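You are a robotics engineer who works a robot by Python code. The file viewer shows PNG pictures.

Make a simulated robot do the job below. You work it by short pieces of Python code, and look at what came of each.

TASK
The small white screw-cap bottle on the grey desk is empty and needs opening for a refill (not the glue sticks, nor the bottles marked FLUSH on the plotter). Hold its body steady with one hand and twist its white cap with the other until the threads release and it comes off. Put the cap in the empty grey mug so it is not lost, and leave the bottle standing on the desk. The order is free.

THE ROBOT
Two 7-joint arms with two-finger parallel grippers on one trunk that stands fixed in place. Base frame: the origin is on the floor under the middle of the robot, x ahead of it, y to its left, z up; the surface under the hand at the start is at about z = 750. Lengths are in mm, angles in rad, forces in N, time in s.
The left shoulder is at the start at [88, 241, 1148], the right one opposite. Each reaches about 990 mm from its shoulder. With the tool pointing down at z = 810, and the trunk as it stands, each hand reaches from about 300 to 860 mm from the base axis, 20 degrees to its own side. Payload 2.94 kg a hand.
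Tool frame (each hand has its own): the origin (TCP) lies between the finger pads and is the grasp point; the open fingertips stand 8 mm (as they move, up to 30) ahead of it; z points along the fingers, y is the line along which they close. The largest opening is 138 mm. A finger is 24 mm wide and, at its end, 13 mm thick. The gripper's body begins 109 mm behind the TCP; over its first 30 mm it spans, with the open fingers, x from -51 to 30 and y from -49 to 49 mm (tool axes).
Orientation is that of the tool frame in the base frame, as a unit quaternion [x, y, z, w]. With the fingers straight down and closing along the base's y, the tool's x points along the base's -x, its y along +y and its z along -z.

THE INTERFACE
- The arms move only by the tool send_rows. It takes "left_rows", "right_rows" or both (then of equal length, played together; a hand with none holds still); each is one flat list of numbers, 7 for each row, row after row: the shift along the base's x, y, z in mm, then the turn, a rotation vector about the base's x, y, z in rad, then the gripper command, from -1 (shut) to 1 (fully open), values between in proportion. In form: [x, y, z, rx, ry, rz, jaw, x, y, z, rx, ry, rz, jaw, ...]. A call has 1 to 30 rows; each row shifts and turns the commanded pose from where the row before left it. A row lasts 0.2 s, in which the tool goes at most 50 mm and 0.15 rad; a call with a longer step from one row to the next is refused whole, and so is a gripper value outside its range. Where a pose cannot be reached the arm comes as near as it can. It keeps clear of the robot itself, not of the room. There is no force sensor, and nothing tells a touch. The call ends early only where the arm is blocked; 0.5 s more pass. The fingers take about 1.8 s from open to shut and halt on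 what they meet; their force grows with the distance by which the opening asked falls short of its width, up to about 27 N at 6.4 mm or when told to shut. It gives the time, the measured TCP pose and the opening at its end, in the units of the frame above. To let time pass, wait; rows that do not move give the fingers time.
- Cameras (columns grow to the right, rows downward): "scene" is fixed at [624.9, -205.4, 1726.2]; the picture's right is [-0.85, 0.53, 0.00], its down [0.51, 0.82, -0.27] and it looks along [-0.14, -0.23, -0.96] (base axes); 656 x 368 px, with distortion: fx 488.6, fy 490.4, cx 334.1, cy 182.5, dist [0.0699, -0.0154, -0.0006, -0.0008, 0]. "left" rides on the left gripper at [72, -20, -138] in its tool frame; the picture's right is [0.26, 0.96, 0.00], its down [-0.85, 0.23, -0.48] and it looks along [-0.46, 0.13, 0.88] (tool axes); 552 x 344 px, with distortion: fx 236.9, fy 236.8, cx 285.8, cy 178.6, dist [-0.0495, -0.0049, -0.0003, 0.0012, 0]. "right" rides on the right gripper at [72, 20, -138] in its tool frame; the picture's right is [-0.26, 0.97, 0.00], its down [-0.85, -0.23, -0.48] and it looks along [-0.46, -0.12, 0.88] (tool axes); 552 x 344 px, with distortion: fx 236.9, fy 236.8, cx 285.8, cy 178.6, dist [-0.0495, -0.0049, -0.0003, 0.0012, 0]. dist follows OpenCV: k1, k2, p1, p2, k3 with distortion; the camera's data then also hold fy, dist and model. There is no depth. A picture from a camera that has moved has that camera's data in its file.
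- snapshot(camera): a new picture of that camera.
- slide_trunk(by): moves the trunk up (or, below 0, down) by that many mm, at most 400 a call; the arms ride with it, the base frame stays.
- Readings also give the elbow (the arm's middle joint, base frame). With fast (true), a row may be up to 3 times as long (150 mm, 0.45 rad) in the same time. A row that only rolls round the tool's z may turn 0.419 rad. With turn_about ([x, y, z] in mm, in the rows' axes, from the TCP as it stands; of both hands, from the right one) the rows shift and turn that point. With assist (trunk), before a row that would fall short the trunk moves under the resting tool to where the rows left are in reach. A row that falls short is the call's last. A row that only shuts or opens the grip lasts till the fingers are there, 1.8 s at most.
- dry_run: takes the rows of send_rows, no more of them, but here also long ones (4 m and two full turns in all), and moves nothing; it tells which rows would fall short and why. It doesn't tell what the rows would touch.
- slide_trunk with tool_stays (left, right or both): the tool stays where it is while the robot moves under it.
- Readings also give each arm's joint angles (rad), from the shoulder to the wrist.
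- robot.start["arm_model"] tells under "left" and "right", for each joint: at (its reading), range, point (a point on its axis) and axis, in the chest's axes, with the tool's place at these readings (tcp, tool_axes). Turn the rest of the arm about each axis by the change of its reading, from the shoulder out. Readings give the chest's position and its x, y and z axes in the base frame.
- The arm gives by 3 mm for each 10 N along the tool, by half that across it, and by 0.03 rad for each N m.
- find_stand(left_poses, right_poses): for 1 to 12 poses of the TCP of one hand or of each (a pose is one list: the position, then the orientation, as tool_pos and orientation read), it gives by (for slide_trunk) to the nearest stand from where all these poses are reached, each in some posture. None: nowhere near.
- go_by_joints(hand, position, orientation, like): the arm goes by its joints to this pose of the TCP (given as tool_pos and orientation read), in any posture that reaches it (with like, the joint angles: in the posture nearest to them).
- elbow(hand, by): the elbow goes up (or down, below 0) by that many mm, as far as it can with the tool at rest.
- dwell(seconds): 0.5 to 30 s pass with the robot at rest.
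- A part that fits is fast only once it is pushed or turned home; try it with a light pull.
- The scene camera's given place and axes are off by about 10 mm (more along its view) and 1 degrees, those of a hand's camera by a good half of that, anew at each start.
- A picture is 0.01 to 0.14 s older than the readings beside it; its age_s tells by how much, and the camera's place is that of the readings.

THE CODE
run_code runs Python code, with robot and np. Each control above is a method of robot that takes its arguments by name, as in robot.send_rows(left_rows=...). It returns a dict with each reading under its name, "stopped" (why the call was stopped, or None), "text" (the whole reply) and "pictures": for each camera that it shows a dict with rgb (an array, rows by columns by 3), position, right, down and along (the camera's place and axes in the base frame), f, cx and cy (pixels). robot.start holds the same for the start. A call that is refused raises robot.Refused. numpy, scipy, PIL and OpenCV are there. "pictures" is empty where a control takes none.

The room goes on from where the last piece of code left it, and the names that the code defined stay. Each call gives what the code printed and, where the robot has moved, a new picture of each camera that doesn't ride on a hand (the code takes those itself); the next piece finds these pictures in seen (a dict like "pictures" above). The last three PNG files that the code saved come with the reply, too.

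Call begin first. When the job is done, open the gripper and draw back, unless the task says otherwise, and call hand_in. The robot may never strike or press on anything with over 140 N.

Request:
begin()

```text
The code runs in /workdir/runs/start0.
t: 0.0
left_tool_pos: [507.6, -49.0, 1093.1]
left_orientation: [-0.001, 1.0, 0.001, 0.0]
left_grip_width: 138.3
left_joint angles: [1.73, 0.515, -0.808, 1.81, 1.792, -2.007, 1.723]
left_elbow: [456.7, 272.1, 1199.2]
right_tool_pos: [288.4, -421.8, 1109.6]
right_orientation: [-0.001, 1.0, 0.0, 0.0]
right_grip_width: 138.3
right_joint angles: [-0.579, 1.688, 1.288, 2.061, -1.11, 2.011, -2.581]
right_elbow: [48.9, -616.3, 1207.2]
trunk travel left (down, up): [-300.0, 434.0]
chest position: [44.8, 0.1, 1129.6]
chest axes: [[0.9926, 0.0004, -0.1217], [-0.0004, 1.0, 0.0004], [0.1217, -0.0003, 0.9926]]
at 0 s; pictures: scene
```

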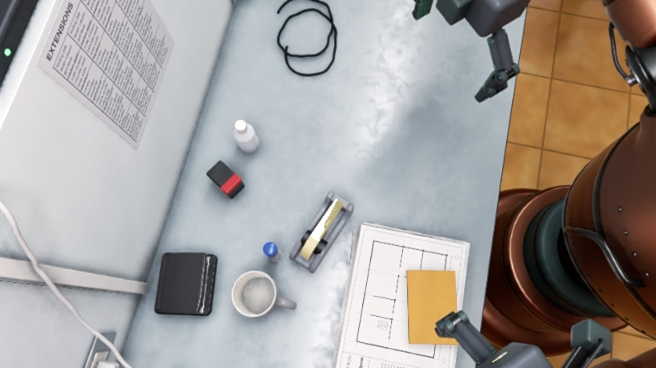

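```python
from PIL import Image
import cv2, json
print(robot.start.keys())
print(robot.start['arm_model'])
def save(p,name,s=2):
    im=Image.fromarray(p['rgb']); im=im.resize((im.width*s,im.height*s),Image.LANCZOS); im.save(name)
P={}
for c in ['scene','left','right']:
    r=robot.snapshot(camera=c)
    p=r['pictures'][c]; P[c]=p
    print(c,{k:v for k,v in p.items() if k!='rgb'})
    save(p,c+'.png')
print(r['text'])
```

```text
dict_keys(['stopped', 'text', 't', 'left_tool_pos', 'left_orientation', 'left_grip_width', 'left_joint angles', 'left_elbow', 'right_tool_pos', 'right_orientation', 'right_grip_width', 'right_joint angles', 'right_elbow', 'trunk travel left (down, up)', 'chest position', 'chest axes', 'pictures', 'arm_model'])
{'left': {'at': [1.72997, 0.51505, -0.80739, 1.81008, 1.7921, -2.00783, 1.72264], 'range': [[-1.15192, 2.96706], [-0.40143, 2.56563], [-2.56563, 2.56563], [0.03491, 2.51327], [-2.86234, 2.86234], [-2.00713, 2.00713], [-3.00197, 3.00197]], 'point': [[19.7, 175.4, 0.0], [41.2, 241.8, 24.2], [149.6, 259.6, 47.9], [403.7, 273.1, 118.1], [413.0, 172.3, 172.7], [433.2, -48.1, 275.5], [439.8, -48.1, 220.9]], 'axis': [[0.0, -0.9555, -0.2951], [-0.1588, -0.2914, 0.9433], [-0.9646, -0.1581, -0.2112], [0.2604, -0.4418, -0.8585], [0.1875, 0.8954, -0.4039], [-0.9812, 0.1514, -0.1198], [-0.1212, 0.0004, 0.9926]], 'slides': [False, False, False, False, False, False, False], 'tcp': [464.3, -48.2, 20.4], 'tool_axes': [[-0.9926, 0.0002, -0.1212], [0.0002, 1.0, -0.0003], [0.1212, -0.0004, -0.9926]]}, 'right': {'at': [-0.57858, 1.68686, 1.28735, 2.06071, -1.10916, 2.00992, -2.58204], 'range': [[-1.15192, 2.96706], [-0.40143, 2.56563], [-2.56563, 2.56563], [0.03491, 2.51327], [-2.86234, 2.86234], [-2.00713, 2.00713], [-3.00197, 3.00197]], 'point': [[19.6, -174.5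, 0.1], [7.7, -247.4, 3.6], [-3.6, -358.0, 19.8], [-6.0, -615.3, 78.6], [80.8, -589.2, 149.5], [212.8, -420.6, 266.3], [219.5, -420.6, 211.8]], 'axis': [[-0.0001, -0.9552, 0.2959], [-0.8374, 0.1619, 0.5221], [-0.1001, -0.9844, 0.1446], [-0.6537, 0.1747, 0.7364], [0.709, 0.4816, 0.5152], [-0.5281, 0.8467, -0.0648], [0.1215, -0.0001, -0.9926]], 'slides': [False, False, False, False, False, False, False], 'tcp': [244.0, -420.6, 11.3], 'tool_axes': [[-0.9926, -0.0014, -0.1215], [-0.0014, 1.0, -0.0003], [0.1215, -0.0001, -0.9926]]}}
scene {'position': array([ 624.9, -205.4, 1726.2]), 'right': array([-0.8503,  0.5263,  0.    ]), 'down': array([ 0.5069,  0.8189, -0.2692]), 'along': array([-0.1417, -0.2289, -0.9631]), 'f': 488.6, 'cx': 334.1, 'cy': 182.5, 'fy': 490.4, 'dist': array([ 0.0699, -0.0154, -0.0006, -0.0008,  0.    ]), 'model': 'radial', 'age_s': 0.126}
left {'position': array([ 433.2,  -68.4, 1231.5]), 'right': array([-2.637e-01,  9.646e-01,  5.000e-04]), 'down': array([0.8491, 0.2319, 0.4745]), 'along': array([ 0.4576,  0.1255, -0.8802]), 'f': 236.9, 'cx': 285.8, 'cy': 178.6, 'fy': 236.8, 'dist': array([-0.0495, -0.0049, -0.0003,  0.0012,  0.    ]), 'model': 'radial', 'age_s': 0.105}
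right {'position': array([ 215.2, -402.8, 1247.5]), 'right': array([0.2616, 0.9651, 0.0022]), 'down': array([ 0.8483, -0.2311,  0.4764]), 'along': array([ 0.4603, -0.1227, -0.8793]), 'f': 236.9, 'cx': 285.8, 'cy': 178.6, 'fy': 236.8, 'dist': array([-0.0495, -0.0049, -0.0003,  0.0012,  0.    ]), 'model': 'radial', 'age_s': 0.098}
taken
at 0 s; pictures: scene.png, left.png, right.png
```

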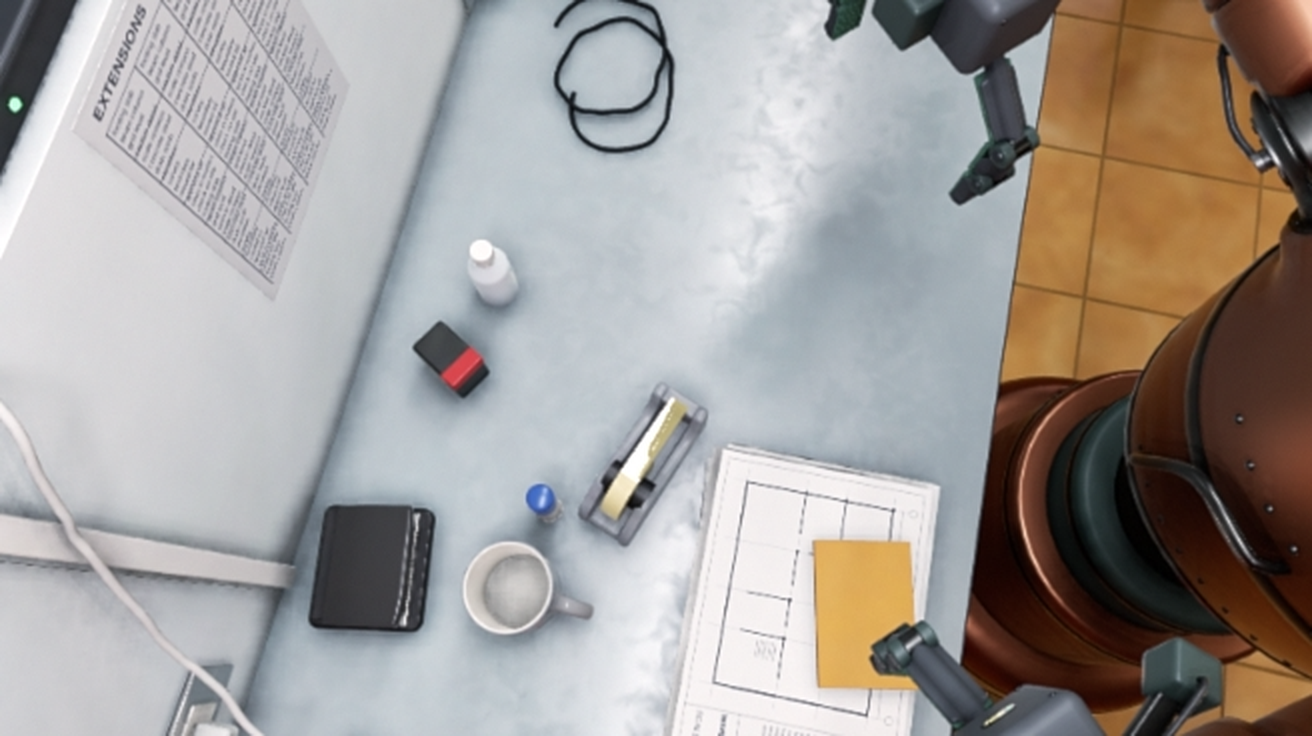

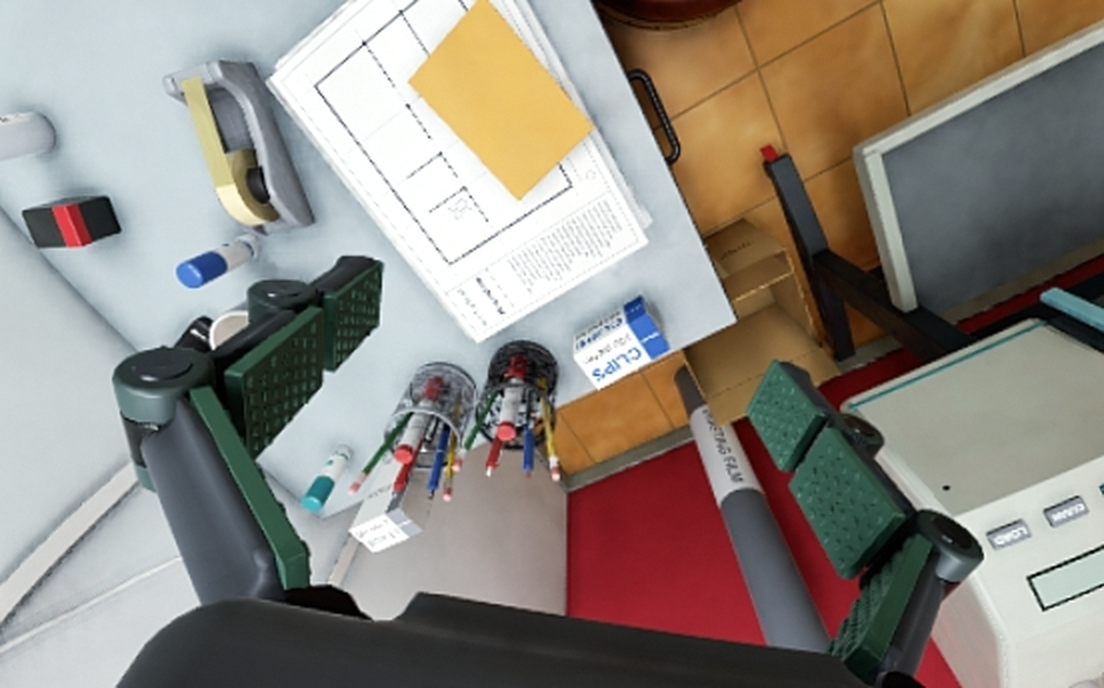

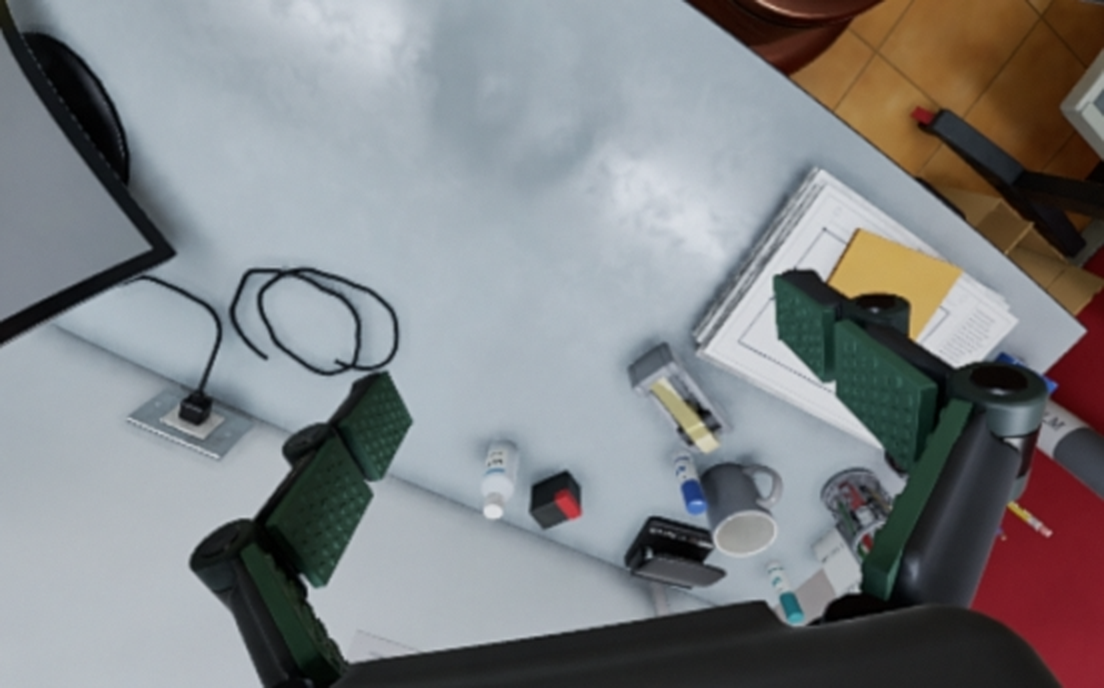

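```python
from scipy.spatial.transform import Rotation as Rot
def ray(p,u,v):
    K=np.array([[p['f'],0,p['cx']],[0,p['fy'],p['cy']],[0,0,1]])
    x,y=cv2.undistortPoints(np.array([[[u,v]]],float),K,np.array(p['dist'],float))[0,0]
    d=np.array(p['right'])*x+np.array(p['down'])*y+np.array(p['along'])
    return np.array(p['position'],float),d/np.linalg.norm(d)
def onz(p,u,v,z):
    o,d=ray(p,u,v); return o+d*(z-o[2])/d[2]
def tri(*obs):
    A=np.zeros((3,3));b=np.zeros(3);R=[]
    for p,u,v in obs:
        o,d=ray(p,u,v);M=np.eye(3)-np.outer(d,d);A+=M;b+=M@o;R.append((o,M))
    X=np.linalg.solve(A,b)
    return X,[round(float(np.linalg.norm(M@(X-o))),1) for o,M in R]
def proj(p,X):
    X=np.atleast_2d(np.array(X,float))-p['position']
    C=np.stack([X@p['right'],X@p['down'],X@p['along']],1)
    K=np.array([[p['f'],0,p['cx']],[0,p['fy'],p['cy']],[0,0,1]])
    return cv2.projectPoints(C,np.zeros(3),np.zeros(3),K,np.array(p['dist'],float))[0][:,0]
def crop(p,box,name,s=6):
    im=Image.fromarray(p['rgb']).crop(box); im=im.resize((im.width*s,im.height*s),Image.BICUBIC); im.save(name)
np.set_printoptions(precision=3,suppress=True)
S,L,R=P['scene'],P['left'],P['right']
print('cap',tri((S,240.5,125),(R,246.5,255.5)))
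print('base',onz(S,249,143,750),onz(R,251,228,750),onz(L,18,66,750))
print('mug',tri((S,254,294),(R,372.5,267)))
print('blue',tri((S,270,248.5),(R,348,253.5),(L,93,137)))
print('paper corner',tri((S,469.5,242.5),(R,409,84)))
print('yellow corner',tri((S,455,271),(R,429.5,114.5),(L,241,-1)))
print('yellow corner',tri((S,407,270.5),(L,204.5,39.5)))
for n,(u,v) in dict(wall1=(234,5),wall2=(147,285),wall3=(124,362),edge1=(527,10),edge2=(482,330),stamp=(230,182),tape1=(342,198),tape2=(302,264),coil=(307,73),punch=(186,284),paper=(362,223)).items(): print(n,onz(S,u,v,750))
crop(S,(190,100,300,210),'a.png',8); crop(R,(220,200,320,280),'b.png',8)
```

```text
cap (array([ 589.014, -598.651,  858.548]), [2.3, 2.3])
base [ 588.862 -605.669  750.   ] [ 597.552 -602.779  750.   ] [ 577.    -592.328  750.   ]
mug (array([ 721.041, -317.285,  845.262]), [0.5, 0.5])
blue (array([ 655.028, -370.532,  840.662]), [3.4, 5.4, 8.1])
paper corner (array([ 325.757, -190.564,  777.9  ]), [0.3, 0.3])
yellow corner (array([ 384.162, -159.033,  794.688]), [2.8, 5.2, 7.5])
yellow corner (array([ 451.701, -211.217,  755.218]), [3.3, 3.3])
wall1 [ 454.941 -912.768  750.   ]
wall2 [ 897.377 -453.335  750.   ]
wall3 [ 991.935 -349.704  750.   ]
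edge1 [-100.94  -550.448  750.   ]
edge2 [395.136 -44.063 750.   ]
stamp [ 663.738 -551.577  750.   ]
tape1 [ 484.814 -400.826  750.   ]
tape2 [ 623.057 -328.974  750.   ]
coil [ 400.66  -680.999  750.   ]
punch [ 833.49  -415.251  750.   ]
paper [ 477.882 -335.443  750.   ]
at 0 s; pictures: a.png, b.png
```

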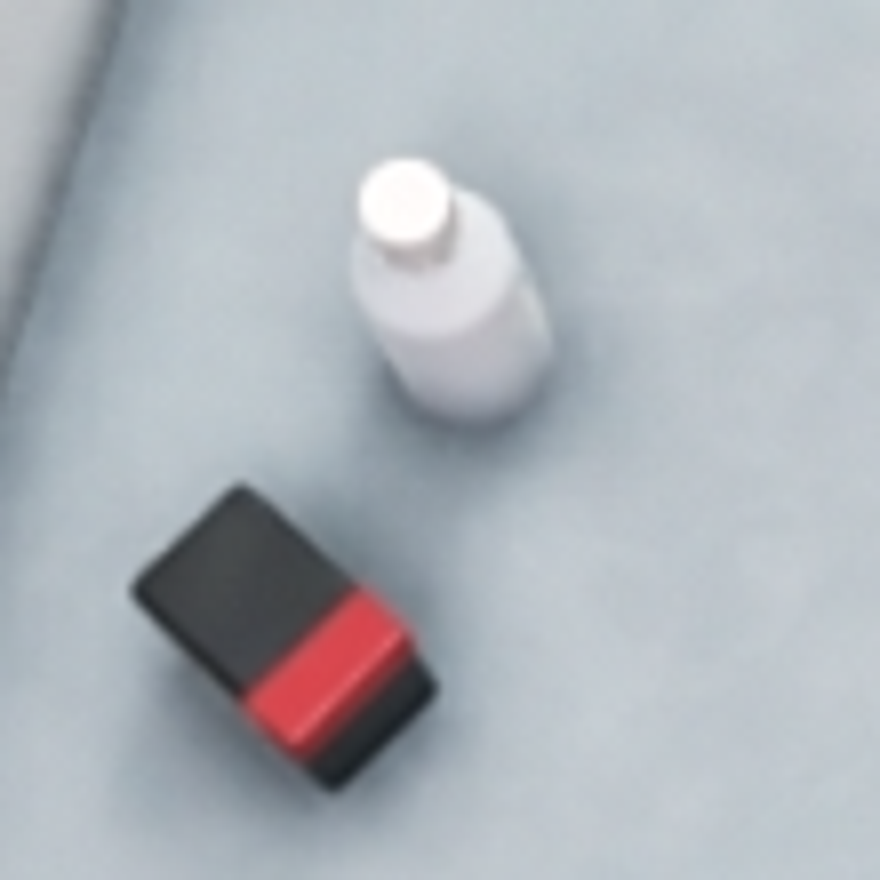

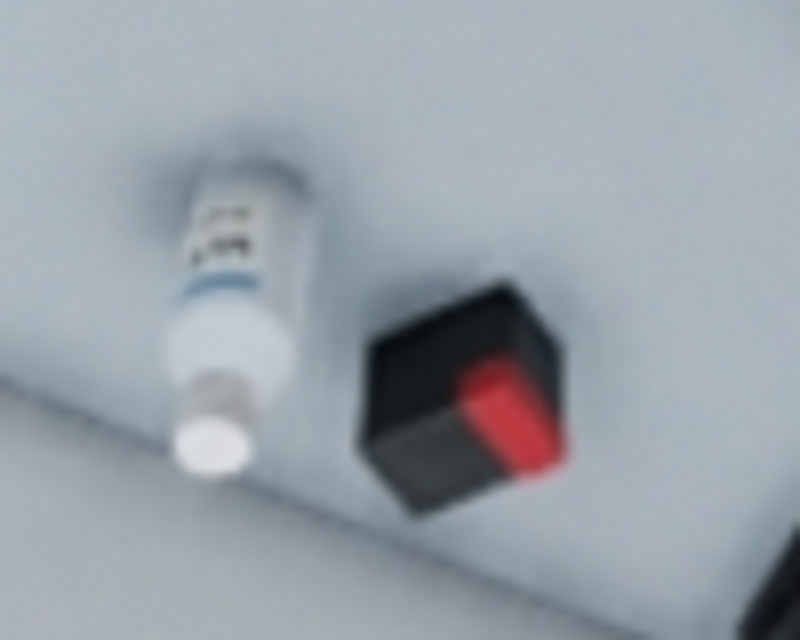

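```python
from scipy.optimize import least_squares
AM=robot.start['arm_model']
st=dict(robot.start)
def upd(r):
    for k,v in r.items():
        if k not in('pictures','text'): st[k]=v
    return r
def fk(h,q,s=None,pts=False):
    s=s or st
    m=AM[h]; Rm=np.eye(3); t=np.zeros(3); P_=[]
    for i in range(7):
        a=np.array(m['axis'][i]);a=a/np.linalg.norm(a);p=np.array(m['point'][i])
        P_.append(Rm@p+t)
        Ri=Rot.from_rotvec(a*(q[i]-m['at'][i])).as_matrix()
        t=Rm@(p-Ri@p)+t; Rm=Rm@Ri
    C=np.array(s['chest axes']).T; c=np.array(s['chest position'])
    pos=C@(Rm@np.array(m['tcp'])+t)+c; Rt=C@Rm@np.array(m['tool_axes']).T
    if pts: return pos,Rt,[C@p+c for p in P_]
    return pos,Rt
for h in ['left','right']:
    print(fk(h,st[h+'_joint angles'],pts=True))
def ori(head,pitch,camup=True):
    # head deg (direction fingers point), pitch deg below horizontal
    h,p=np.radians([head,pitch]); z=np.array([np.cos(h)*np.cos(p),np.sin(h)*np.cos(p),-np.sin(p)])
    x=np.array([np.cos(h)*np.sin(p),np.sin(h)*np.sin(p),np.cos(p)])*(1 if camup else -1)
    return np.stack([x,np.cross(z,x),z],1)
def quat(M): return list(Rot.from_matrix(M).as_quat())
def pose(p,M): return [float(a) for a in list(p)+quat(M)]
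for name,kw in dict(
  mugL=dict(left_poses=[pose((721,-317,820),ori(0,90,False))]),
  mugL70=dict(left_poses=[pose((721,-317,820),ori(-40,70,False))]),
  mugL60=dict(left_poses=[pose((721,-317,820),ori(-40,60,False))]),
  mugR=dict(right_poses=[pose((721,-317,820),ori(0,90,False))]),
  botR=dict(right_poses=[pose((590,-600,800),ori(-44,20))]),
  botRtop=dict(right_poses=[pose((590,-600,850),ori(-44,90,False))]),
  botL=dict(left_poses=[pose((590,-600,800),ori(-60,20))]),
  workL=dict(left_poses=[pose((370,-400,800),ori(-80,20))]),
  workL2=dict(left_poses=[pose((400,-400,850),ori(-60,90))]),
  ).items():
    try: print(name,robot.find_stand(**kw)['text'])
    except Exception as e: print(name,'ERR',e)
```

```text
(array([ 508.172,  -48.097, 1093.124]), array([[-1.   , -0.001, -0.001],
       [-0.001,  1.   , -0.   ],
       [ 0.001, -0.   , -1.   ]]), [array([  64.284,  175.508, 1127.273]), array([  88.544,  241.909, 1148.704]), array([ 199.019,  259.739, 1159.045]), array([ 459.78 ,  273.296, 1197.794]), array([ 475.71 ,  172.454, 1250.756]), array([ 508.387,  -48.023, 1350.122]), array([ 508.285,  -48.017, 1295.122])])
(array([ 288.489, -420.523, 1111.042]), array([[-1.   , -0.001, -0.001],
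       [-0.001,  1.   , -0.002],
       [ 0.001, -0.002, -1.   ]]), [array([  64.337, -174.392, 1127.244]), array([  52.973, -247.297, 1132.143]), array([  43.847, -357.896, 1149.658]), array([  48.897, -615.156, 1208.455]), array([ 143.648, -588.889, 1268.248]), array([ 288.683, -420.015, 1367.952]), array([ 288.673, -420.123, 1313.04 ])])
mugL by: None
mugL70 by: None
mugL60 by: -300.0
mugR by: -300.0
botR by: 0.0
botRtop by: -200.0
botL by: None
workL by: 0.0
workL2 by: None
at 0 s; pictures: scene
```

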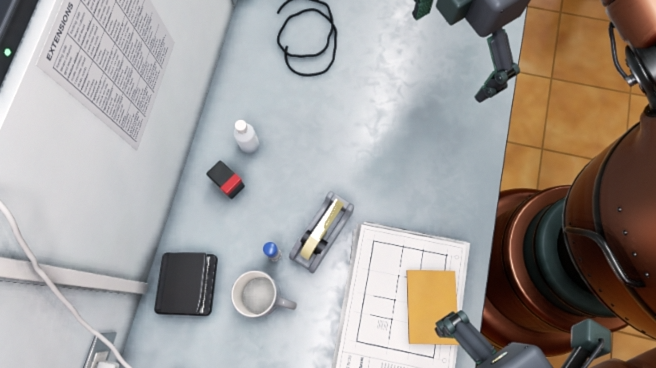

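```python
def ik(h,p,M,q0,s=None,w=0.0,margin=0.03):
    rg=np.array(AM[h]['range']); lo,hi=rg[:,0]+margin,rg[:,1]-margin
    q0=np.clip(np.array(q0,float),lo+1e-4,hi-1e-4)
    def f(q):
        pp,RR=fk(h,q,s)
        return np.r_[(pp-p),200*Rot.from_matrix(RR@M.T).as_rotvec(),(w+1e-3)*(q-q0)]
    r=least_squares(f,q0,bounds=(lo,hi),max_nfev=60)
    return r.x,np.linalg.norm(r.fun[:6])
rng=np.random.default_rng(0)
def iks(h,p,M,n=12,s=None):
    rg=np.array(AM[h]['range']);out=[]
    for i in range(n):
        q,e=ik(h,np.array(p,float),M,rng.uniform(rg[:,0],rg[:,1]),s)
        if e<2: out.append(q)
    return out
def show(h,p,M,n=10,s=None):
    o=iks(h,p,M,n,s); print(h,p,len(o))
    for q in o: print('  ',np.round(q,2),'elbow',np.round(fk(h,q,s,True)[2][3]))
show('right',(721,-317,820),ori(0,90,False))
show('right',(590,-600,800),ori(-44,20))
show('right',(590,-600,800),ori(-44,20,False))
show('left',(400,-300,850),ori(-60,90))
show('left',(370,-400,800),ori(-80,20))
print(robot.dry_run(right_rows=[721-288,-317+422,-200,0,0,0,1])['text'])
print(robot.dry_run(right_rows=[721-288,-317+422,-290,0,0,0,1])['text'])
```

```text
right (721, -317, 820) 6
   [ 1.85 -0.03  2.25  0.95 -1.81 -1.32 -0.51] elbow [ 445. -122. 1156.]
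   [ 1.82 -0.06  2.15  0.95 -1.73 -1.36 -0.52] elbow [ 444. -119. 1143.]
   [ 1.14  0.78 -0.55  0.97 -2.11  1.75 -2.92] elbow [ 395. -430. 1032.]
   [ 1.27  0.89 -0.95  0.95 -1.78  1.58 -2.86] elbow [ 398. -446. 1081.]
   [ 1.62  0.96 -1.78  0.97 -1.17  1.24 -2.89] elbow [ 409. -435. 1176.]
   [ 1.57 -0.13  1.55  0.96 -1.24 -1.63 -0.5 ] elbow [ 435. -120. 1067.]
right (590, -600, 800) 3
   [ 0.23  1.29 -0.76  1.9  -0.28 -1.29 -1.15] elbow [ 129. -598. 1005.]
   [ 0.93 -0.37  1.69  1.91 -2.83  0.69 -1.14] elbow [ 299. -103.  861.]
   [ 0.05  0.9  -0.29  1.86 -0.42 -1.18 -1.6 ] elbow [  81. -534.  884.]
right (590, -600, 800) 4
   [ 1.51 -0.19  2.43  1.86 -2.6   0.81  1.19] elbow [ 413. -106. 1014.]
   [ 0.46 -0.22  0.76  1.88 -0.46 -0.73  0.07] elbow [ 203. -174.  783.]
   [ 0.04  0.62 -0.07  1.85 -0.5  -1.08  1.25] elbow [  74. -465.  820.]
   [ 0.09  0.36  0.13  1.84 -0.54 -0.97  0.95] elbow [  88. -382.  777.]
left (400, -300, 850) 1
   [ 1.98 -0.09 -1.6   1.05 -1.23  1.29  0.42] elbow [ 401.   37. 1192.]
left (370, -400, 800) 9
   [ 0.99  0.05 -1.21  1.56 -2.62  0.5   0.31] elbow [358. 187. 885.]
   [ 1.99 -0.13 -1.97  1.71  2.83  0.79  2.37] elbow [ 398.   30. 1178.]
   [ 0.26 -0.31 -1.01  1.71  0.33 -0.87  2.78] elbow [121. 106. 783.]
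   [ 1.47  0.06 -1.89  1.55 -0.58 -0.52 -1.07] elbow [ 430.  145. 1022.]
   [ 0.33 -0.25 -1.05  1.71  0.32 -0.82  2.89] elbow [145. 123. 781.]
   [ 0.78 -0.01 -1.06  1.54 -2.49  0.57 -0.08] elbow [301. 182. 834.]
   [ 1.15  0.08 -1.33  1.59 -2.77  0.47  0.66] elbow [393. 180. 931.]
   [ 0.99  0.05 -1.21  1.56 -2.62  0.5   0.32] elbow [359. 187. 886.]
   [ 0.39 -0.22 -1.08  1.71  0.31 -0.79  2.97] elbow [162. 133. 782.]
right hand would fall short: row 1 (row 1: joint 1, 2 at its end (1 is at the shoulder); short by 111.0 mm and 0.0 rad; another posture of the arm reaches the last pose; with assist the robot looks for a place from which the rows are in reach)
right hand would fall short: row 1 (row 1: joint 1, 2 at its end (1 is at the shoulder); short by 142.0 mm and 0.0 rad; another posture of the arm reaches the last pose; with assist the robot looks for a place from which the rows are in reach)
at 0 s; pictures: scene
```

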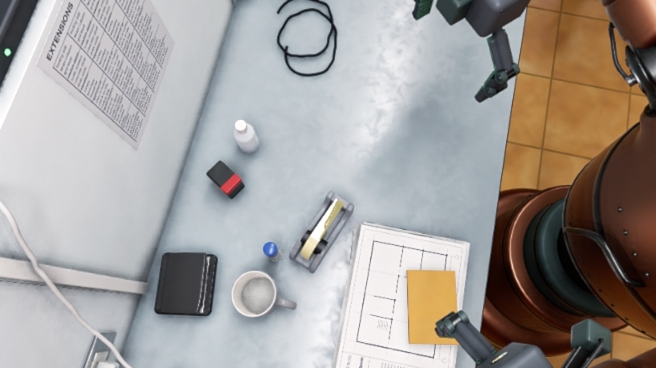

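```python
n=np.array([0.72,-0.693,0]);w0=np.array([455,-913,750.])
def onplane(p,u,v,w0,n):
    o,d=ray(p,u,v); return o+d*((w0-o)@n)/(d@n)
for uv in [(0,125),(60,0),(0,95),(45,0)]: print('wall top',onplane(S,*uv,w0,n))
for uv in [(25,161),(200,240),(312,281)]: print('wall foot R',onz(R,*uv,750))
for z in [800,850,900,1000,1100]: print('monitor corner',onz(R,87,126,z),onz(R,2,0,z),onz(R,0,171,z))
print('stand',onz(R,64,80,760),onz(R,20,17,760))
def down(yaw):  # yaw deg: direction of the tool's x (camera side)
    return ori(yaw,90,True)
q=np.array([1.27,0.89,-0.95,0.95,-1.78,1.58,-2.86])
for p,y in [((590,-600,850),136),((590,-600,950),136),((450,-500,950),136),((380,-450,850),136),((330,-420,850),136),((350,-400,850),136),((721,-317,950),136),((721,-317,820),136)]:
    for q0 in [q,[1.5,1.2,-1.5,1.5,-1.5,1.7,-2.5],st['right_joint angles']]:
        qq,e=ik('right',np.array(p),down(y),q0,w=0.5); print(p,np.round(qq,2),round(e,1),np.round(fk('right',qq,None,True)[2][3]))
show('right',(380,-450,850),down(136),20)
show('left',(380,-450,795),ori(-80,15),12)
```

```text
wall top [ 809.453 -544.737 1254.772]
wall top [ 701.876 -656.506 1245.202]
wall top [ 791.398 -563.496 1269.963]
wall top [ 711.988 -645.999 1264.619]
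wall foot R [  256.448 -1088.025   750.   ]
wall foot R [ 601.88  -756.645  750.   ]
wall foot R [ 853.062 -488.882  750.   ]
monitor corner [ 229.819 -817.458  800.   ] [ -33.034 -860.174  800.   ] [  252.168 -1113.206   800.   ]
monitor corner [ 228.186 -771.128  850.   ] [  -5.298 -809.071  850.   ] [  248.038 -1033.831   850.   ]
monitor corner [ 226.552 -724.797  900.   ] [  22.437 -757.967  900.   ] [ 243.907 -954.456  900.   ]
monitor corner [ 223.285 -632.136 1000.   ] [  77.909 -655.761 1000.   ] [ 235.646 -795.706 1000.   ]
monitor corner [ 220.019 -539.475 1100.   ] [ 133.38  -553.555 1100.   ] [ 227.385 -636.956 1100.   ]
stand [ 133.853 -844.643  760.   ] [  -2.218 -870.325  760.   ]
(590, -600, 850) [ 0.95  1.43 -0.84  1.07 -1.55  1.51 -2.51] 0.0 [ 244. -585. 1127.]
(590, -600, 850) [ 1.29  1.51 -1.43  1.09 -1.28  1.33 -2.54] 0.0 [ 251. -579. 1180.]
(590, -600, 850) [-1.12  2.54  0.26  1.05 -0.34  0.99 -2.88] 2.8 [ 291. -499. 1270.]
(590, -600, 950) [ 1.11  1.48 -0.83  1.06 -1.55  1.69 -2.52] 0.0 [ 246. -583. 1166.]
(590, -600, 950) [ 1.45  1.56 -1.41  1.08 -1.31  1.52 -2.54] 0.0 [ 243. -577. 1215.]
(590, -600, 950) [-1.06  2.41  0.56  0.95 -0.69  1.28 -2.74] 0.0 [ 258. -521. 1283.]
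(450, -500, 950) [ 1.11  1.9  -1.08  1.79 -1.28  1.42 -2.18] 0.0 [ 120. -601. 1250.]
(450, -500, 950) [ 1.51  1.91 -1.49  1.8  -1.29  1.41 -2.18] 0.0 [ 121. -600. 1253.]
(450, -500, 950) [-0.93  1.95  0.94  1.69 -1.25  1.4  -2.2 ] 0.0 [ 119. -595. 1257.]
(380, -450, 850) [ 1.01  1.95 -1.24  2.09 -1.41  1.12 -1.98] 0.0 [ 104. -601. 1253.]
(380, -450, 850) [ 1.4   1.95 -1.62  2.09 -1.44  1.13 -1.98] 0.0 [ 103. -603. 1250.]
(380, -450, 850) [-1.    1.9   0.8   1.99 -1.4   1.15 -1.98] 0.0 [  99. -603. 1243.]
(330, -420, 850) [ 1.04  2.03 -1.3   2.27 -1.46  1.07 -1.87] 0.0 [  79. -596. 1269.]
(330, -420, 850) [ 1.41  2.03 -1.65  2.27 -1.5   1.11 -1.87] 0.0 [  74. -600. 1257.]
(330, -420, 850) [-0.9   1.78  0.75  2.18 -1.5   1.22 -1.85] 0.0 [  64. -611. 1222.]
(350, -400, 850) [ 1.02  1.94 -1.2   2.25 -1.47  1.13 -1.79] 0.0 [ 107. -602. 1251.]
(350, -400, 850) [ 1.41  1.94 -1.6   2.25 -1.5   1.14 -1.79] 0.0 [ 107. -602. 1250.]
(350, -400, 850) [-1.    1.91  0.83  2.15 -1.46  1.15 -1.8 ] 0.0 [ 103. -602. 1245.]
(721, -317, 950) [ 1.43  0.94 -0.89  0.96 -1.76  1.78 -2.09] 0.0 [ 405. -445. 1140.]
(721, -317, 950) [ 1.63  1.02 -1.39  0.96 -1.4   1.58 -2.09] 0.0 [ 399. -447. 1197.]
(721, -317, 950) [-1.12  2.54  1.04  1.28 -0.96  1.03 -2.13] 70.2 [ 300. -482. 1284.]
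(721, -317, 820) [ 1.26  0.88 -0.92  0.95 -1.81  1.59 -2.1 ] 0.0 [ 398. -445. 1077.]
(721, -317, 820) [ 1.45  0.96 -1.41  0.95 -1.45  1.39 -2.09] 0.0 [ 404. -446. 1135.]
(721, -317, 820) [-1.12  2.54  0.76  1.45 -0.85  0.64 -2.19] 104.7 [ 298. -488. 1278.]
right (380, -450, 850) 15
   [ 1.86  1.95 -2.09  2.08 -1.47  1.15 -1.98] elbow [ 101. -603. 1246.]
   [-1.05  1.85  0.9   2.37  1.59 -1.18  1.55] elbow [  85. -606. 1239.]
   [-0.    1.15  0.27  2.43  1.38 -1.97  1.5 ] elbow [  77. -593.  979.]
   [ 1.89  2.   -2.1   2.47  1.51 -1.17  1.55] elbow [  86. -604. 1243.]
   [ 1.35 -0.22  1.6   2.47  1.8   1.96  1.98] elbow [ 403. -114.  983.]
   [ 2.3   2.03 -2.5   2.45  1.47 -1.22  1.54] elbow [  81. -607. 1228.]
   [ 1.92 -0.02  2.13  2.08 -1.57 -1.34 -0.89] elbow [ 442. -118. 1187.]
   [2.13 0.09 2.33 2.46 1.63 1.09 1.88] elbow [ 430. -133. 1268.]
   [ 1.33 -0.18  1.46  2.1  -1.26 -1.97 -0.78] elbow [ 407. -127.  981.]
   [ 1.42 -0.22  1.67  2.47  1.78  1.89  1.97] elbow [ 410. -107. 1004.]
   [-0.17  2.37 -0.21  2.41  1.83 -0.65  1.46] elbow [ 152. -515. 1376.]
   [-0.11  1.38  0.24  2.42  1.46 -1.72  1.53] elbow [  66. -618. 1060.]
   [ 1.32 -0.18  1.46  2.1  -1.25 -1.98 -0.78] elbow [ 407. -128.  980.]
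   [ 1.13  1.95 -1.35  2.09 -1.42  1.12 -1.98] elbow [ 103. -602. 1252.]
   [ 1.13  1.95 -1.35  2.09 -1.42  1.12 -1.98] elbow [ 103. -602. 1252.]
left (380, -450, 795) 10
   [ 0.33 -0.37 -1.01  1.51  0.39 -0.66  2.74] elbow [138.  82. 798.]
   [ 1.57 -0.08 -1.7   1.51  2.83  0.55  1.84] elbow [ 416.   83. 1052.]
   [ 1.59 -0.09 -1.71  1.51  2.82  0.56  1.88] elbow [ 415.   80. 1057.]
   [ 0.85 -0.11 -1.11  1.31 -2.42  0.35 -0.14] elbow [307. 142. 851.]
   [ 0.98 -0.07 -1.2   1.34 -2.59  0.32  0.21] elbow [341. 144. 881.]
   [ 1.31 -0.05 -1.77  1.3  -0.8  -0.39 -1.02] elbow [397. 122. 966.]
   [ 1.23 -0.05 -1.7   1.31 -0.74 -0.35 -1.2 ] elbow [386. 131. 942.]
   [ 0.89 -0.09 -1.14  1.32 -2.47  0.33 -0.02] elbow [320. 144. 861.]
   [ 1.22 -0.05 -1.7   1.31 -0.73 -0.35 -1.22] elbow [384. 132. 939.]
   [ 1.   -0.07 -1.22  1.34 -2.62  0.32  0.27] elbow [346. 144. 886.]
at 0 s; pictures: none, as the robot has not moved
```

```python
def preview(h,q1,n=9):
    q0=np.array(st[h+'_joint angles'])
    for a in np.linspace(0,1,n):
        p,M,pts=fk(h,q0+(np.array(q1)-q0)*a,None,True)
        print(round(a,2),'tcp',np.round(p),'z',np.round(M[:,2],2),'elb',np.round(pts[3]),'wr',np.round(pts[5]))
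qq,e=ik('right',np.array((470,-490,980)),down(136),[1.11,1.7,-1.08,1.79,-1.28,1.42,-2.18],w=0.5);print(qq,e)
preview('right',qq)
```

```text
[ 1.171  1.841 -1.03   1.735 -1.291  1.531 -2.149] 0.00018794650176105938
0.0 tcp [ 288. -421. 1111.] z [-0. -0. -1.] elb [  49. -615. 1208.] wr [ 289. -420. 1368.]
0.12 tcp [ 319. -416. 1092.] z [-0.01  0.04 -1.  ] elb [  70. -616. 1202.] wr [ 322. -427. 1348.]
0.25 tcp [ 349. -412. 1073.] z [-0.02  0.07 -1.  ] elb [  90. -616. 1200.] wr [ 354. -430. 1329.]
0.38 tcp [ 376. -412. 1055.] z [-0.03  0.08 -1.  ] elb [ 107. -614. 1203.] wr [ 383. -433. 1311.]
0.5 tcp [ 402. -416. 1038.] z [-0.03  0.08 -1.  ] elb [ 122. -611. 1208.] wr [ 410. -437. 1294.]
0.62 tcp [ 425. -426. 1022.] z [-0.03  0.07 -1.  ] elb [ 132. -609. 1216.] wr [ 432. -444. 1278.]
0.75 tcp [ 444. -441. 1007.] z [-0.02  0.05 -1.  ] elb [ 139. -606. 1225.] wr [ 450. -454. 1264.]
0.88 tcp [ 459. -463.  993.] z [-0.01  0.03 -1.  ] elb [ 142. -603. 1234.] wr [ 462. -470. 1250.]
1.0 tcp [ 470. -490.  980.] z [ 0. -0. -1.] elb [ 141. -601. 1242.] wr [ 470. -490. 1237.]
at 0 s; pictures: none, as the robot has not moved
```

```python
def status(r=None):
    if r is not None:
        upd(r)
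        if r.get('stopped'): print('STOPPED',r['stopped']); print(r['text'])
    for h in ['left','right']:
        M=Rot.from_quat(st[h+'_orientation']).as_matrix()
        print(h,st[h+'_tool_pos'],'x',np.round(M[:,0],3),'z',np.round(M[:,2],3),'w',st[h+'_grip_width'],'q',st[h+'_joint angles'],'elb',st[h+'_elbow'])
    print('t',st['t'],'chest',st['chest position'])
def snap(c,name=None,s=2):
    r=robot.snapshot(camera=c); upd(r); p=r['pictures'][c]
    p['tcp']=np.array(st[c+'_tool_pos']) if c!='scene' else None
    p['M']=Rot.from_quat(st[c+'_orientation']).as_matrix() if c!='scene' else None
    if name!='': save(p,name or c+'.png',s)
    return p
r=robot.go_by_joints(hand='right',position=[470,-490,980],orientation=quat(down(136)),like=[float(a) for a in qq])
status(r)
R1=snap('right')
```

```text
left [507.5, -49.5, 1093.1] x [-1.    -0.002  0.002] z [-0.002  0.004 -1.   ] w 138.3 q [1.73, 0.515, -0.808, 1.81, 1.791, -2.007, 1.723] elb [460.5, 273.4, 1196.6]
right [468.6, -490.5, 980.0] x [-0.719  0.695  0.001] z [ 0.001  0.002 -1.   ] w 138.3 q [1.122, 1.84, -0.974, 1.737, -1.292, 1.534, -2.145] elb [135.7, -604.3, 1240.4]
t 5.4 chest [44.8, -0.1, 1130.0]
at 5 s; pictures: scene, right.png
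```

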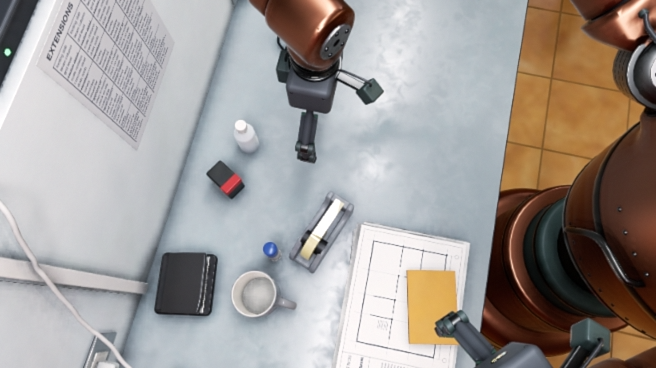

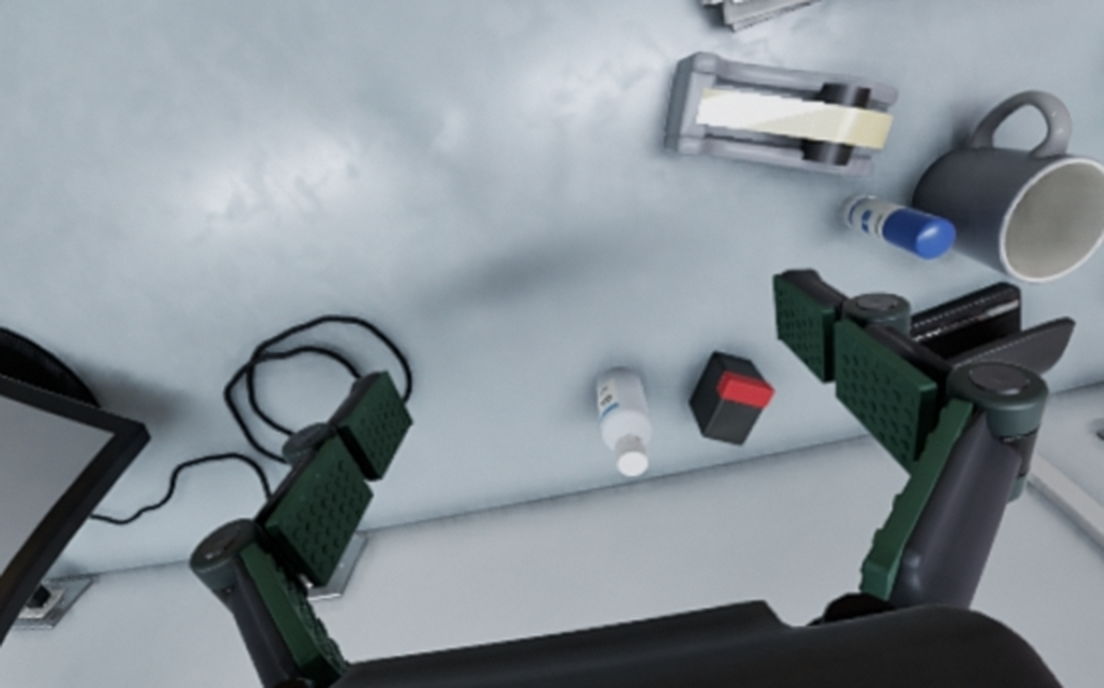

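```python
print('cap',tri((R,246.5,255.5),(R1,316,231.5)))
print('monitor',tri((R,87,126),(R1,75,217)))
JAW={'left':1.0,'right':1.0}
def jaw(w): return float(np.clip(w/138.3*2-1,-1,1))
def cur(h): return np.array(st[h+'_tool_pos']),Rot.from_quat(st[h+'_orientation']).as_matrix()
def mkrows(h,dp,rv,j,step=30,rstep=0.12,extra=0):
    dp=np.array(dp,float);rv=np.array(rv,float)
    n=int(max(1,np.ceil(np.linalg.norm(dp)/step),np.ceil(np.linalg.norm(rv)/rstep)))
    rows=[list(dp/n)+list(rv/n)+[j] for i in range(n)]+[[0]*6+[j]]*extra
    return rows
def send(h,rows,**kw):
    r=None
    for i in range(0,len(rows),30):
        flat=[float(a) for row in rows[i:i+30] for a in row]
        r=upd(robot.send_rows(**{h+'_rows':flat},**kw))
        if r['stopped']: print('STOPPED',r['stopped'],r['text']); break
    return r
def dry(h,rows):
    flat=[float(a) for row in rows[:30] for a in row]
    return robot.dry_run(**{h+'_rows':flat})['text']
def rel(h,dp=(0,0,0),rv=(0,0,0),j=None,**kw):
    if j is not None: JAW[h]=j
    return send(h,mkrows(h,dp,rv,JAW[h],**kw))
def goto(h,p=None,M=None,j=None,**kw):
    p0,M0=cur(h)
    dp=np.zeros(3) if p is None else np.array(p,float)-p0
    rv=np.zeros(3) if M is None else Rot.from_matrix(M@M0.T).as_rotvec()
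    return rel(h,dp,rv,j,**kw)
rel('right',j=jaw(60))
goto('right',(540,-550,940),down(136)); status()
R2=snap('right','r2.png')
goto('right',(588,-598,920),down(136)); status()
R3=snap('right','r3.png')
```

```text
cap (array([ 576.052, -589.652,  870.879]), [0.3, 0.3])
monitor (array([ 232.207, -831.789,  792.101]), [5.5, 5.5])
left [507.6, -49.5, 1093.2] x [-1.    -0.002  0.002] z [-0.002  0.004 -1.   ] w 138.3 q [1.73, 0.515, -0.808, 1.81, 1.791, -2.007, 1.723] elb [460.5, 273.4, 1196.6]
right [539.4, -549.5, 940.4] x [-0.721  0.693  0.005] z [-0.006  0.    -1.   ] w 59.7 q [1.115, 1.651, -0.995, 1.396, -1.393, 1.555, -2.332] elb [194.1, -594.3, 1199.6]
t 8.0 chest [44.7, -0.1, 1130.0]
left [508.5, -49.2, 1092.5] x [-1.    -0.002  0.002] z [-0.002  0.004 -1.   ] w 138.3 q [1.73, 0.515, -0.808, 1.81, 1.791, -2.007, 1.723] elb [460.5, 273.4, 1196.6]
right [588.5, -599.2, 919.4] x [-0.72   0.694  0.   ] z [ 0.  0. -1.] w 59.7 q [1.15, 1.51, -1.011, 1.091, -1.463, 1.571, -2.512] elb [243.0, -583.5, 1171.3]
t 9.1 chest [44.9, -0.3, 1130.0]
at 9 s; pictures: scene, r2.png, r3.png
```

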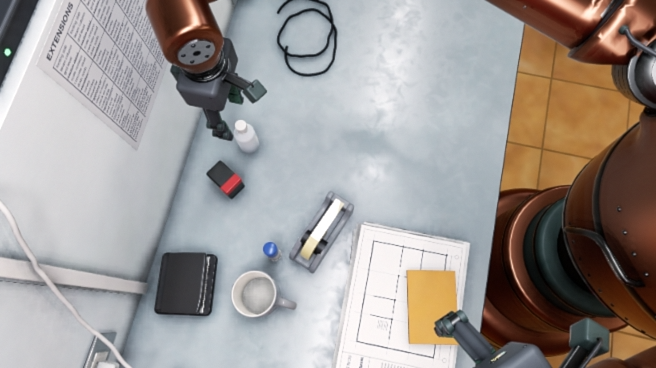

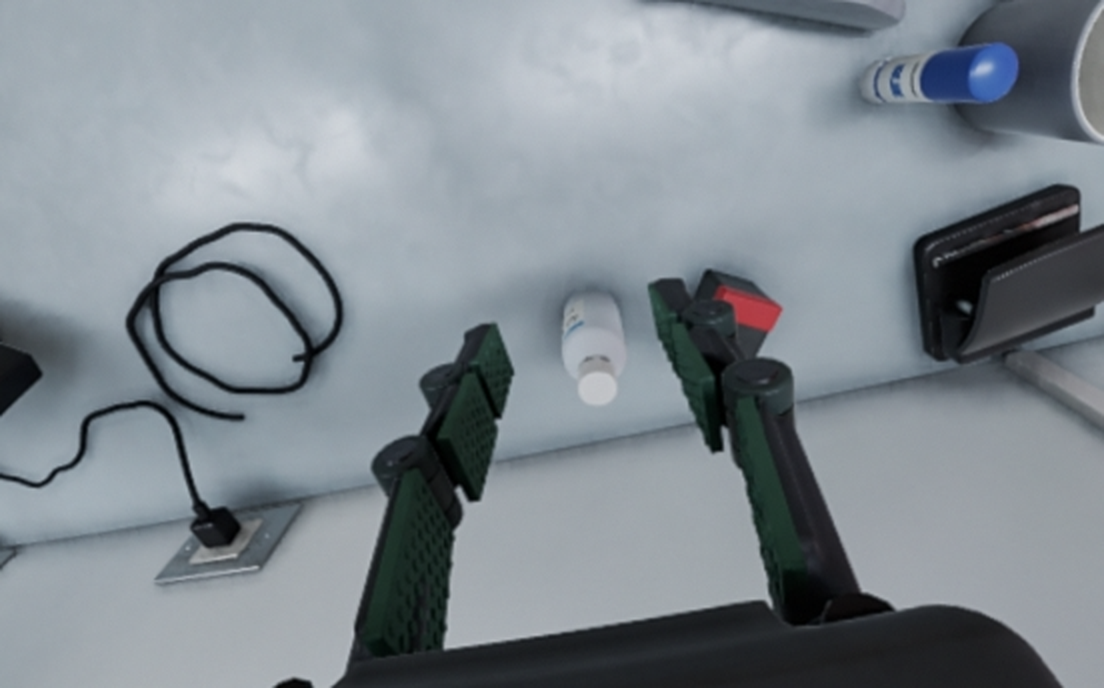

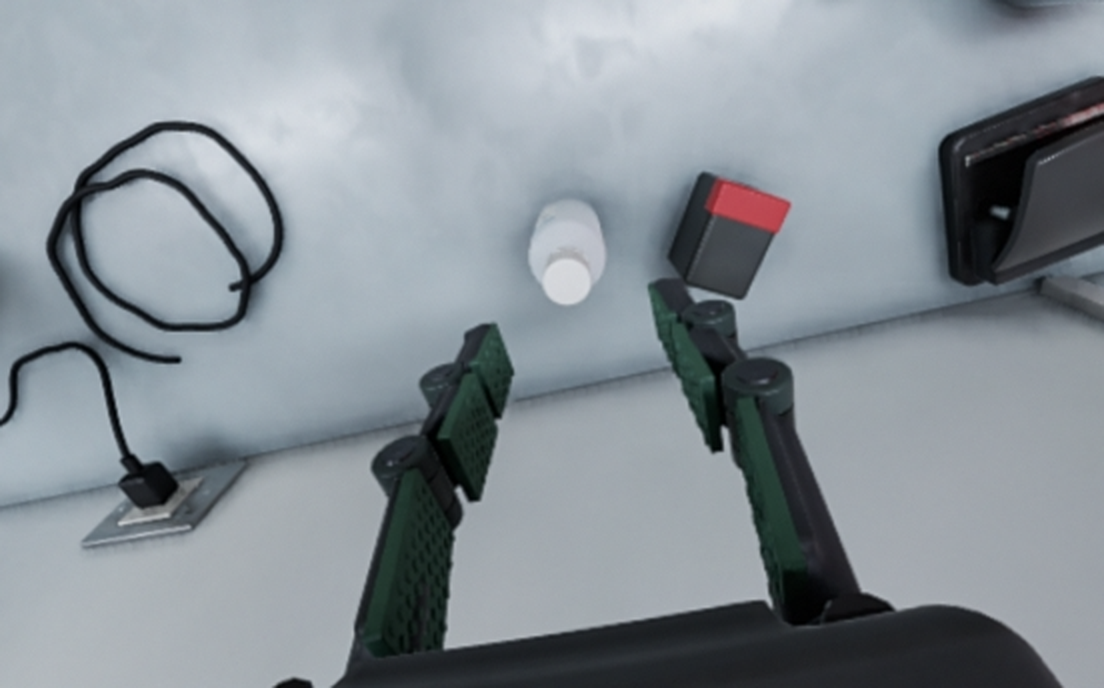

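```python
def zoom(p,box,name,s=10,marks=None,gain=None):
    from PIL import ImageDraw
    a=p['rgb'][box[1]:box[3],box[0]:box[2]].astype(float)
    if gain is not None: a=np.clip((a-gain[0])/(gain[1]-gain[0])*255,0,255)
    im=Image.fromarray(a.astype(np.uint8)); im=im.resize((im.width*s,im.height*s),Image.BICUBIC)
    d=ImageDraw.Draw(im)
    for u in range((box[0]+9)//10*10,box[2],10):
        x=(u-box[0]+.5)*s; d.line([x,0,x,8],fill='red'); d.text((x+2,8),str(u),fill='red')
    for v in range((box[1]+9)//10*10,box[3],10):
        y=(v-box[1]+.5)*s; d.line([0,y,8,y],fill='red'); d.text((9,y-4),str(v),fill='red')
    if marks is not None:
        for u,v in marks:
            x=(u-box[0]+.5)*s;y=(v-box[1]+.5)*s; d.ellipse([x-1.5,y-1.5,x+1.5,y+1.5],fill='blue')
    im.save(name)
zoom(R3,(220,90,360,230),'a.png',7)
zoom(R2,(265,135,335,215),'b.png',10,gain=(100,230))
zoom(R1,(280,175,350,250),'c.png',10,gain=(100,230))
print(tri((R1,315.7,231),(R2,298.2,193.7),(R3,283,140.3)))
print(tri((R2,298.2,193.7),(R3,283,140.3)))
```

```text
(array([ 582.159, -596.   ,  859.77 ]), [0.6, 0.9, 1.1])
(array([ 581.387, -594.316,  863.828]), [0.8, 0.8])
at 9 s; pictures: a.png, b.png, c.png
```

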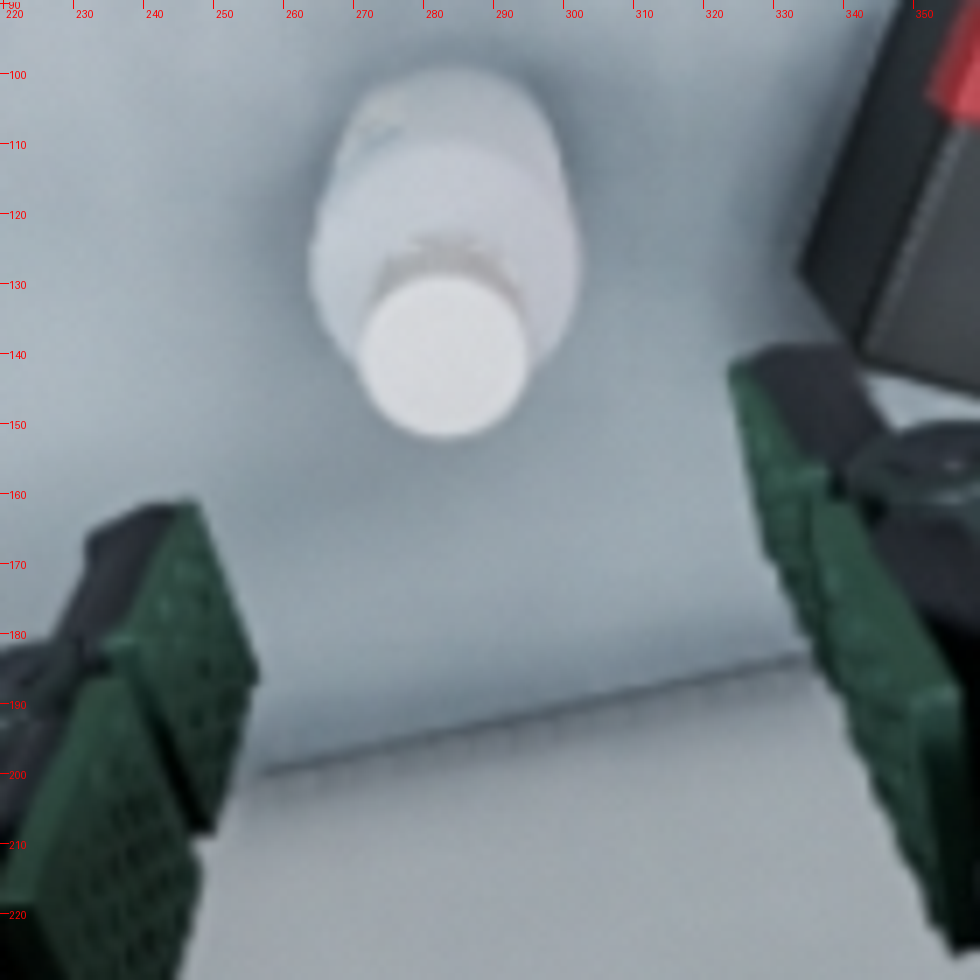

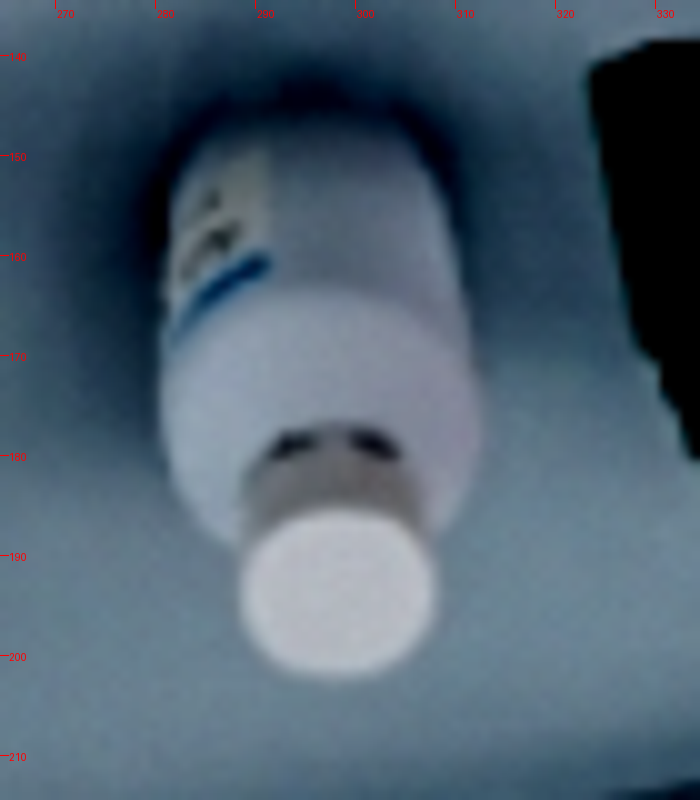

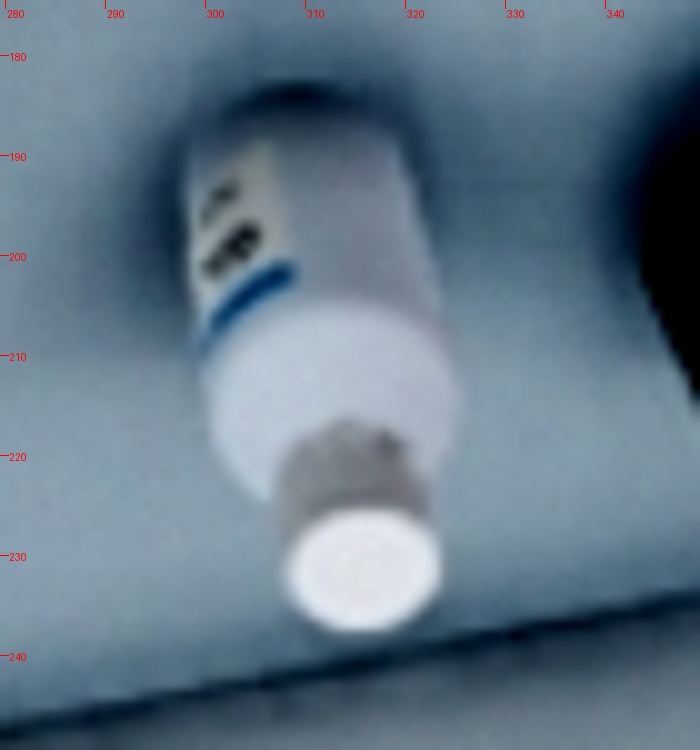

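```python
rel('right',(0,0,15))
rel('right',j=jaw(22)); R4=snap('right','');status()
rel('right',j=-1); R5=snap('right','');status()
zoom(R4,(240,130,360,240),'a.png',8,gain=(0,170))
zoom(R5,(240,130,360,240),'b.png',8,gain=(0,170))
zoom(R1,(150,120,440,260),'c.png',5,gain=(0,170))
def totool(p,u,v,axis,val):
    o,d=ray(p,u,v); o=p['M'].T@(o-p['tcp']); d=p['M'].T@d
    return o+d*(val-o[axis])/d[axis]
for uv,y in [((247,161),-29.85),((256.5,186.5),-29.85),((234.5,181),-29.85),((249.5,209),-29.85)]: print(totool(R3,*uv,1,y))
for uv,y in [((247,161),12),((256.5,186.5),-12),((323.5,142.5),12),((328.5,168),-12)]: print(totool(R3,*uv,0,y))
```

```text
left [508.5, -49.1, 1092.4] x [-1.    -0.002  0.002] z [-0.002  0.004 -1.   ] w 138.3 q [1.73, 0.515, -0.808, 1.81, 1.791, -2.007, 1.723] elb [460.5, 273.4, 1196.6]
right [587.6, -600.2, 935.3] x [-0.719  0.695 -0.004] z [ 0.003 -0.003 -1.   ] w 21.6 q [1.175, 1.517, -1.004, 1.091, -1.468, 1.599, -2.51] elb [239.7, -582.7, 1178.7]
t 10.7 chest [44.9, -0.2, 1130.0]
left [508.6, -49.1, 1092.4] x [-1.    -0.002  0.002] z [-0.002  0.004 -1.   ] w 138.3 q [1.73, 0.515, -0.808, 1.81, 1.791, -2.007, 1.723] elb [460.5, 273.4, 1196.6]
right [587.2, -600.3, 935.4] x [-0.719  0.695 -0.004] z [ 0.003 -0.003 -1.   ] w 0.1 q [1.175, 1.518, -1.004, 1.091, -1.468, 1.6, -2.51] elb [239.7, -582.7, 1178.7]
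t 11.5 chest [45.0, -0.2, 1130.0]
[  7.452 -29.85   32.438]
[-16.013 -29.85   31.724]
[ 12.925 -29.85   -9.076]
[-12.757 -29.85   -3.984]
[ 12.    -26.473  20.742]
[-12.    -27.656  24.157]
[12.    29.617 18.861]
[-12.     29.916  26.092]
at 12 s; pictures: scene, a.png, b.png, c.png
```

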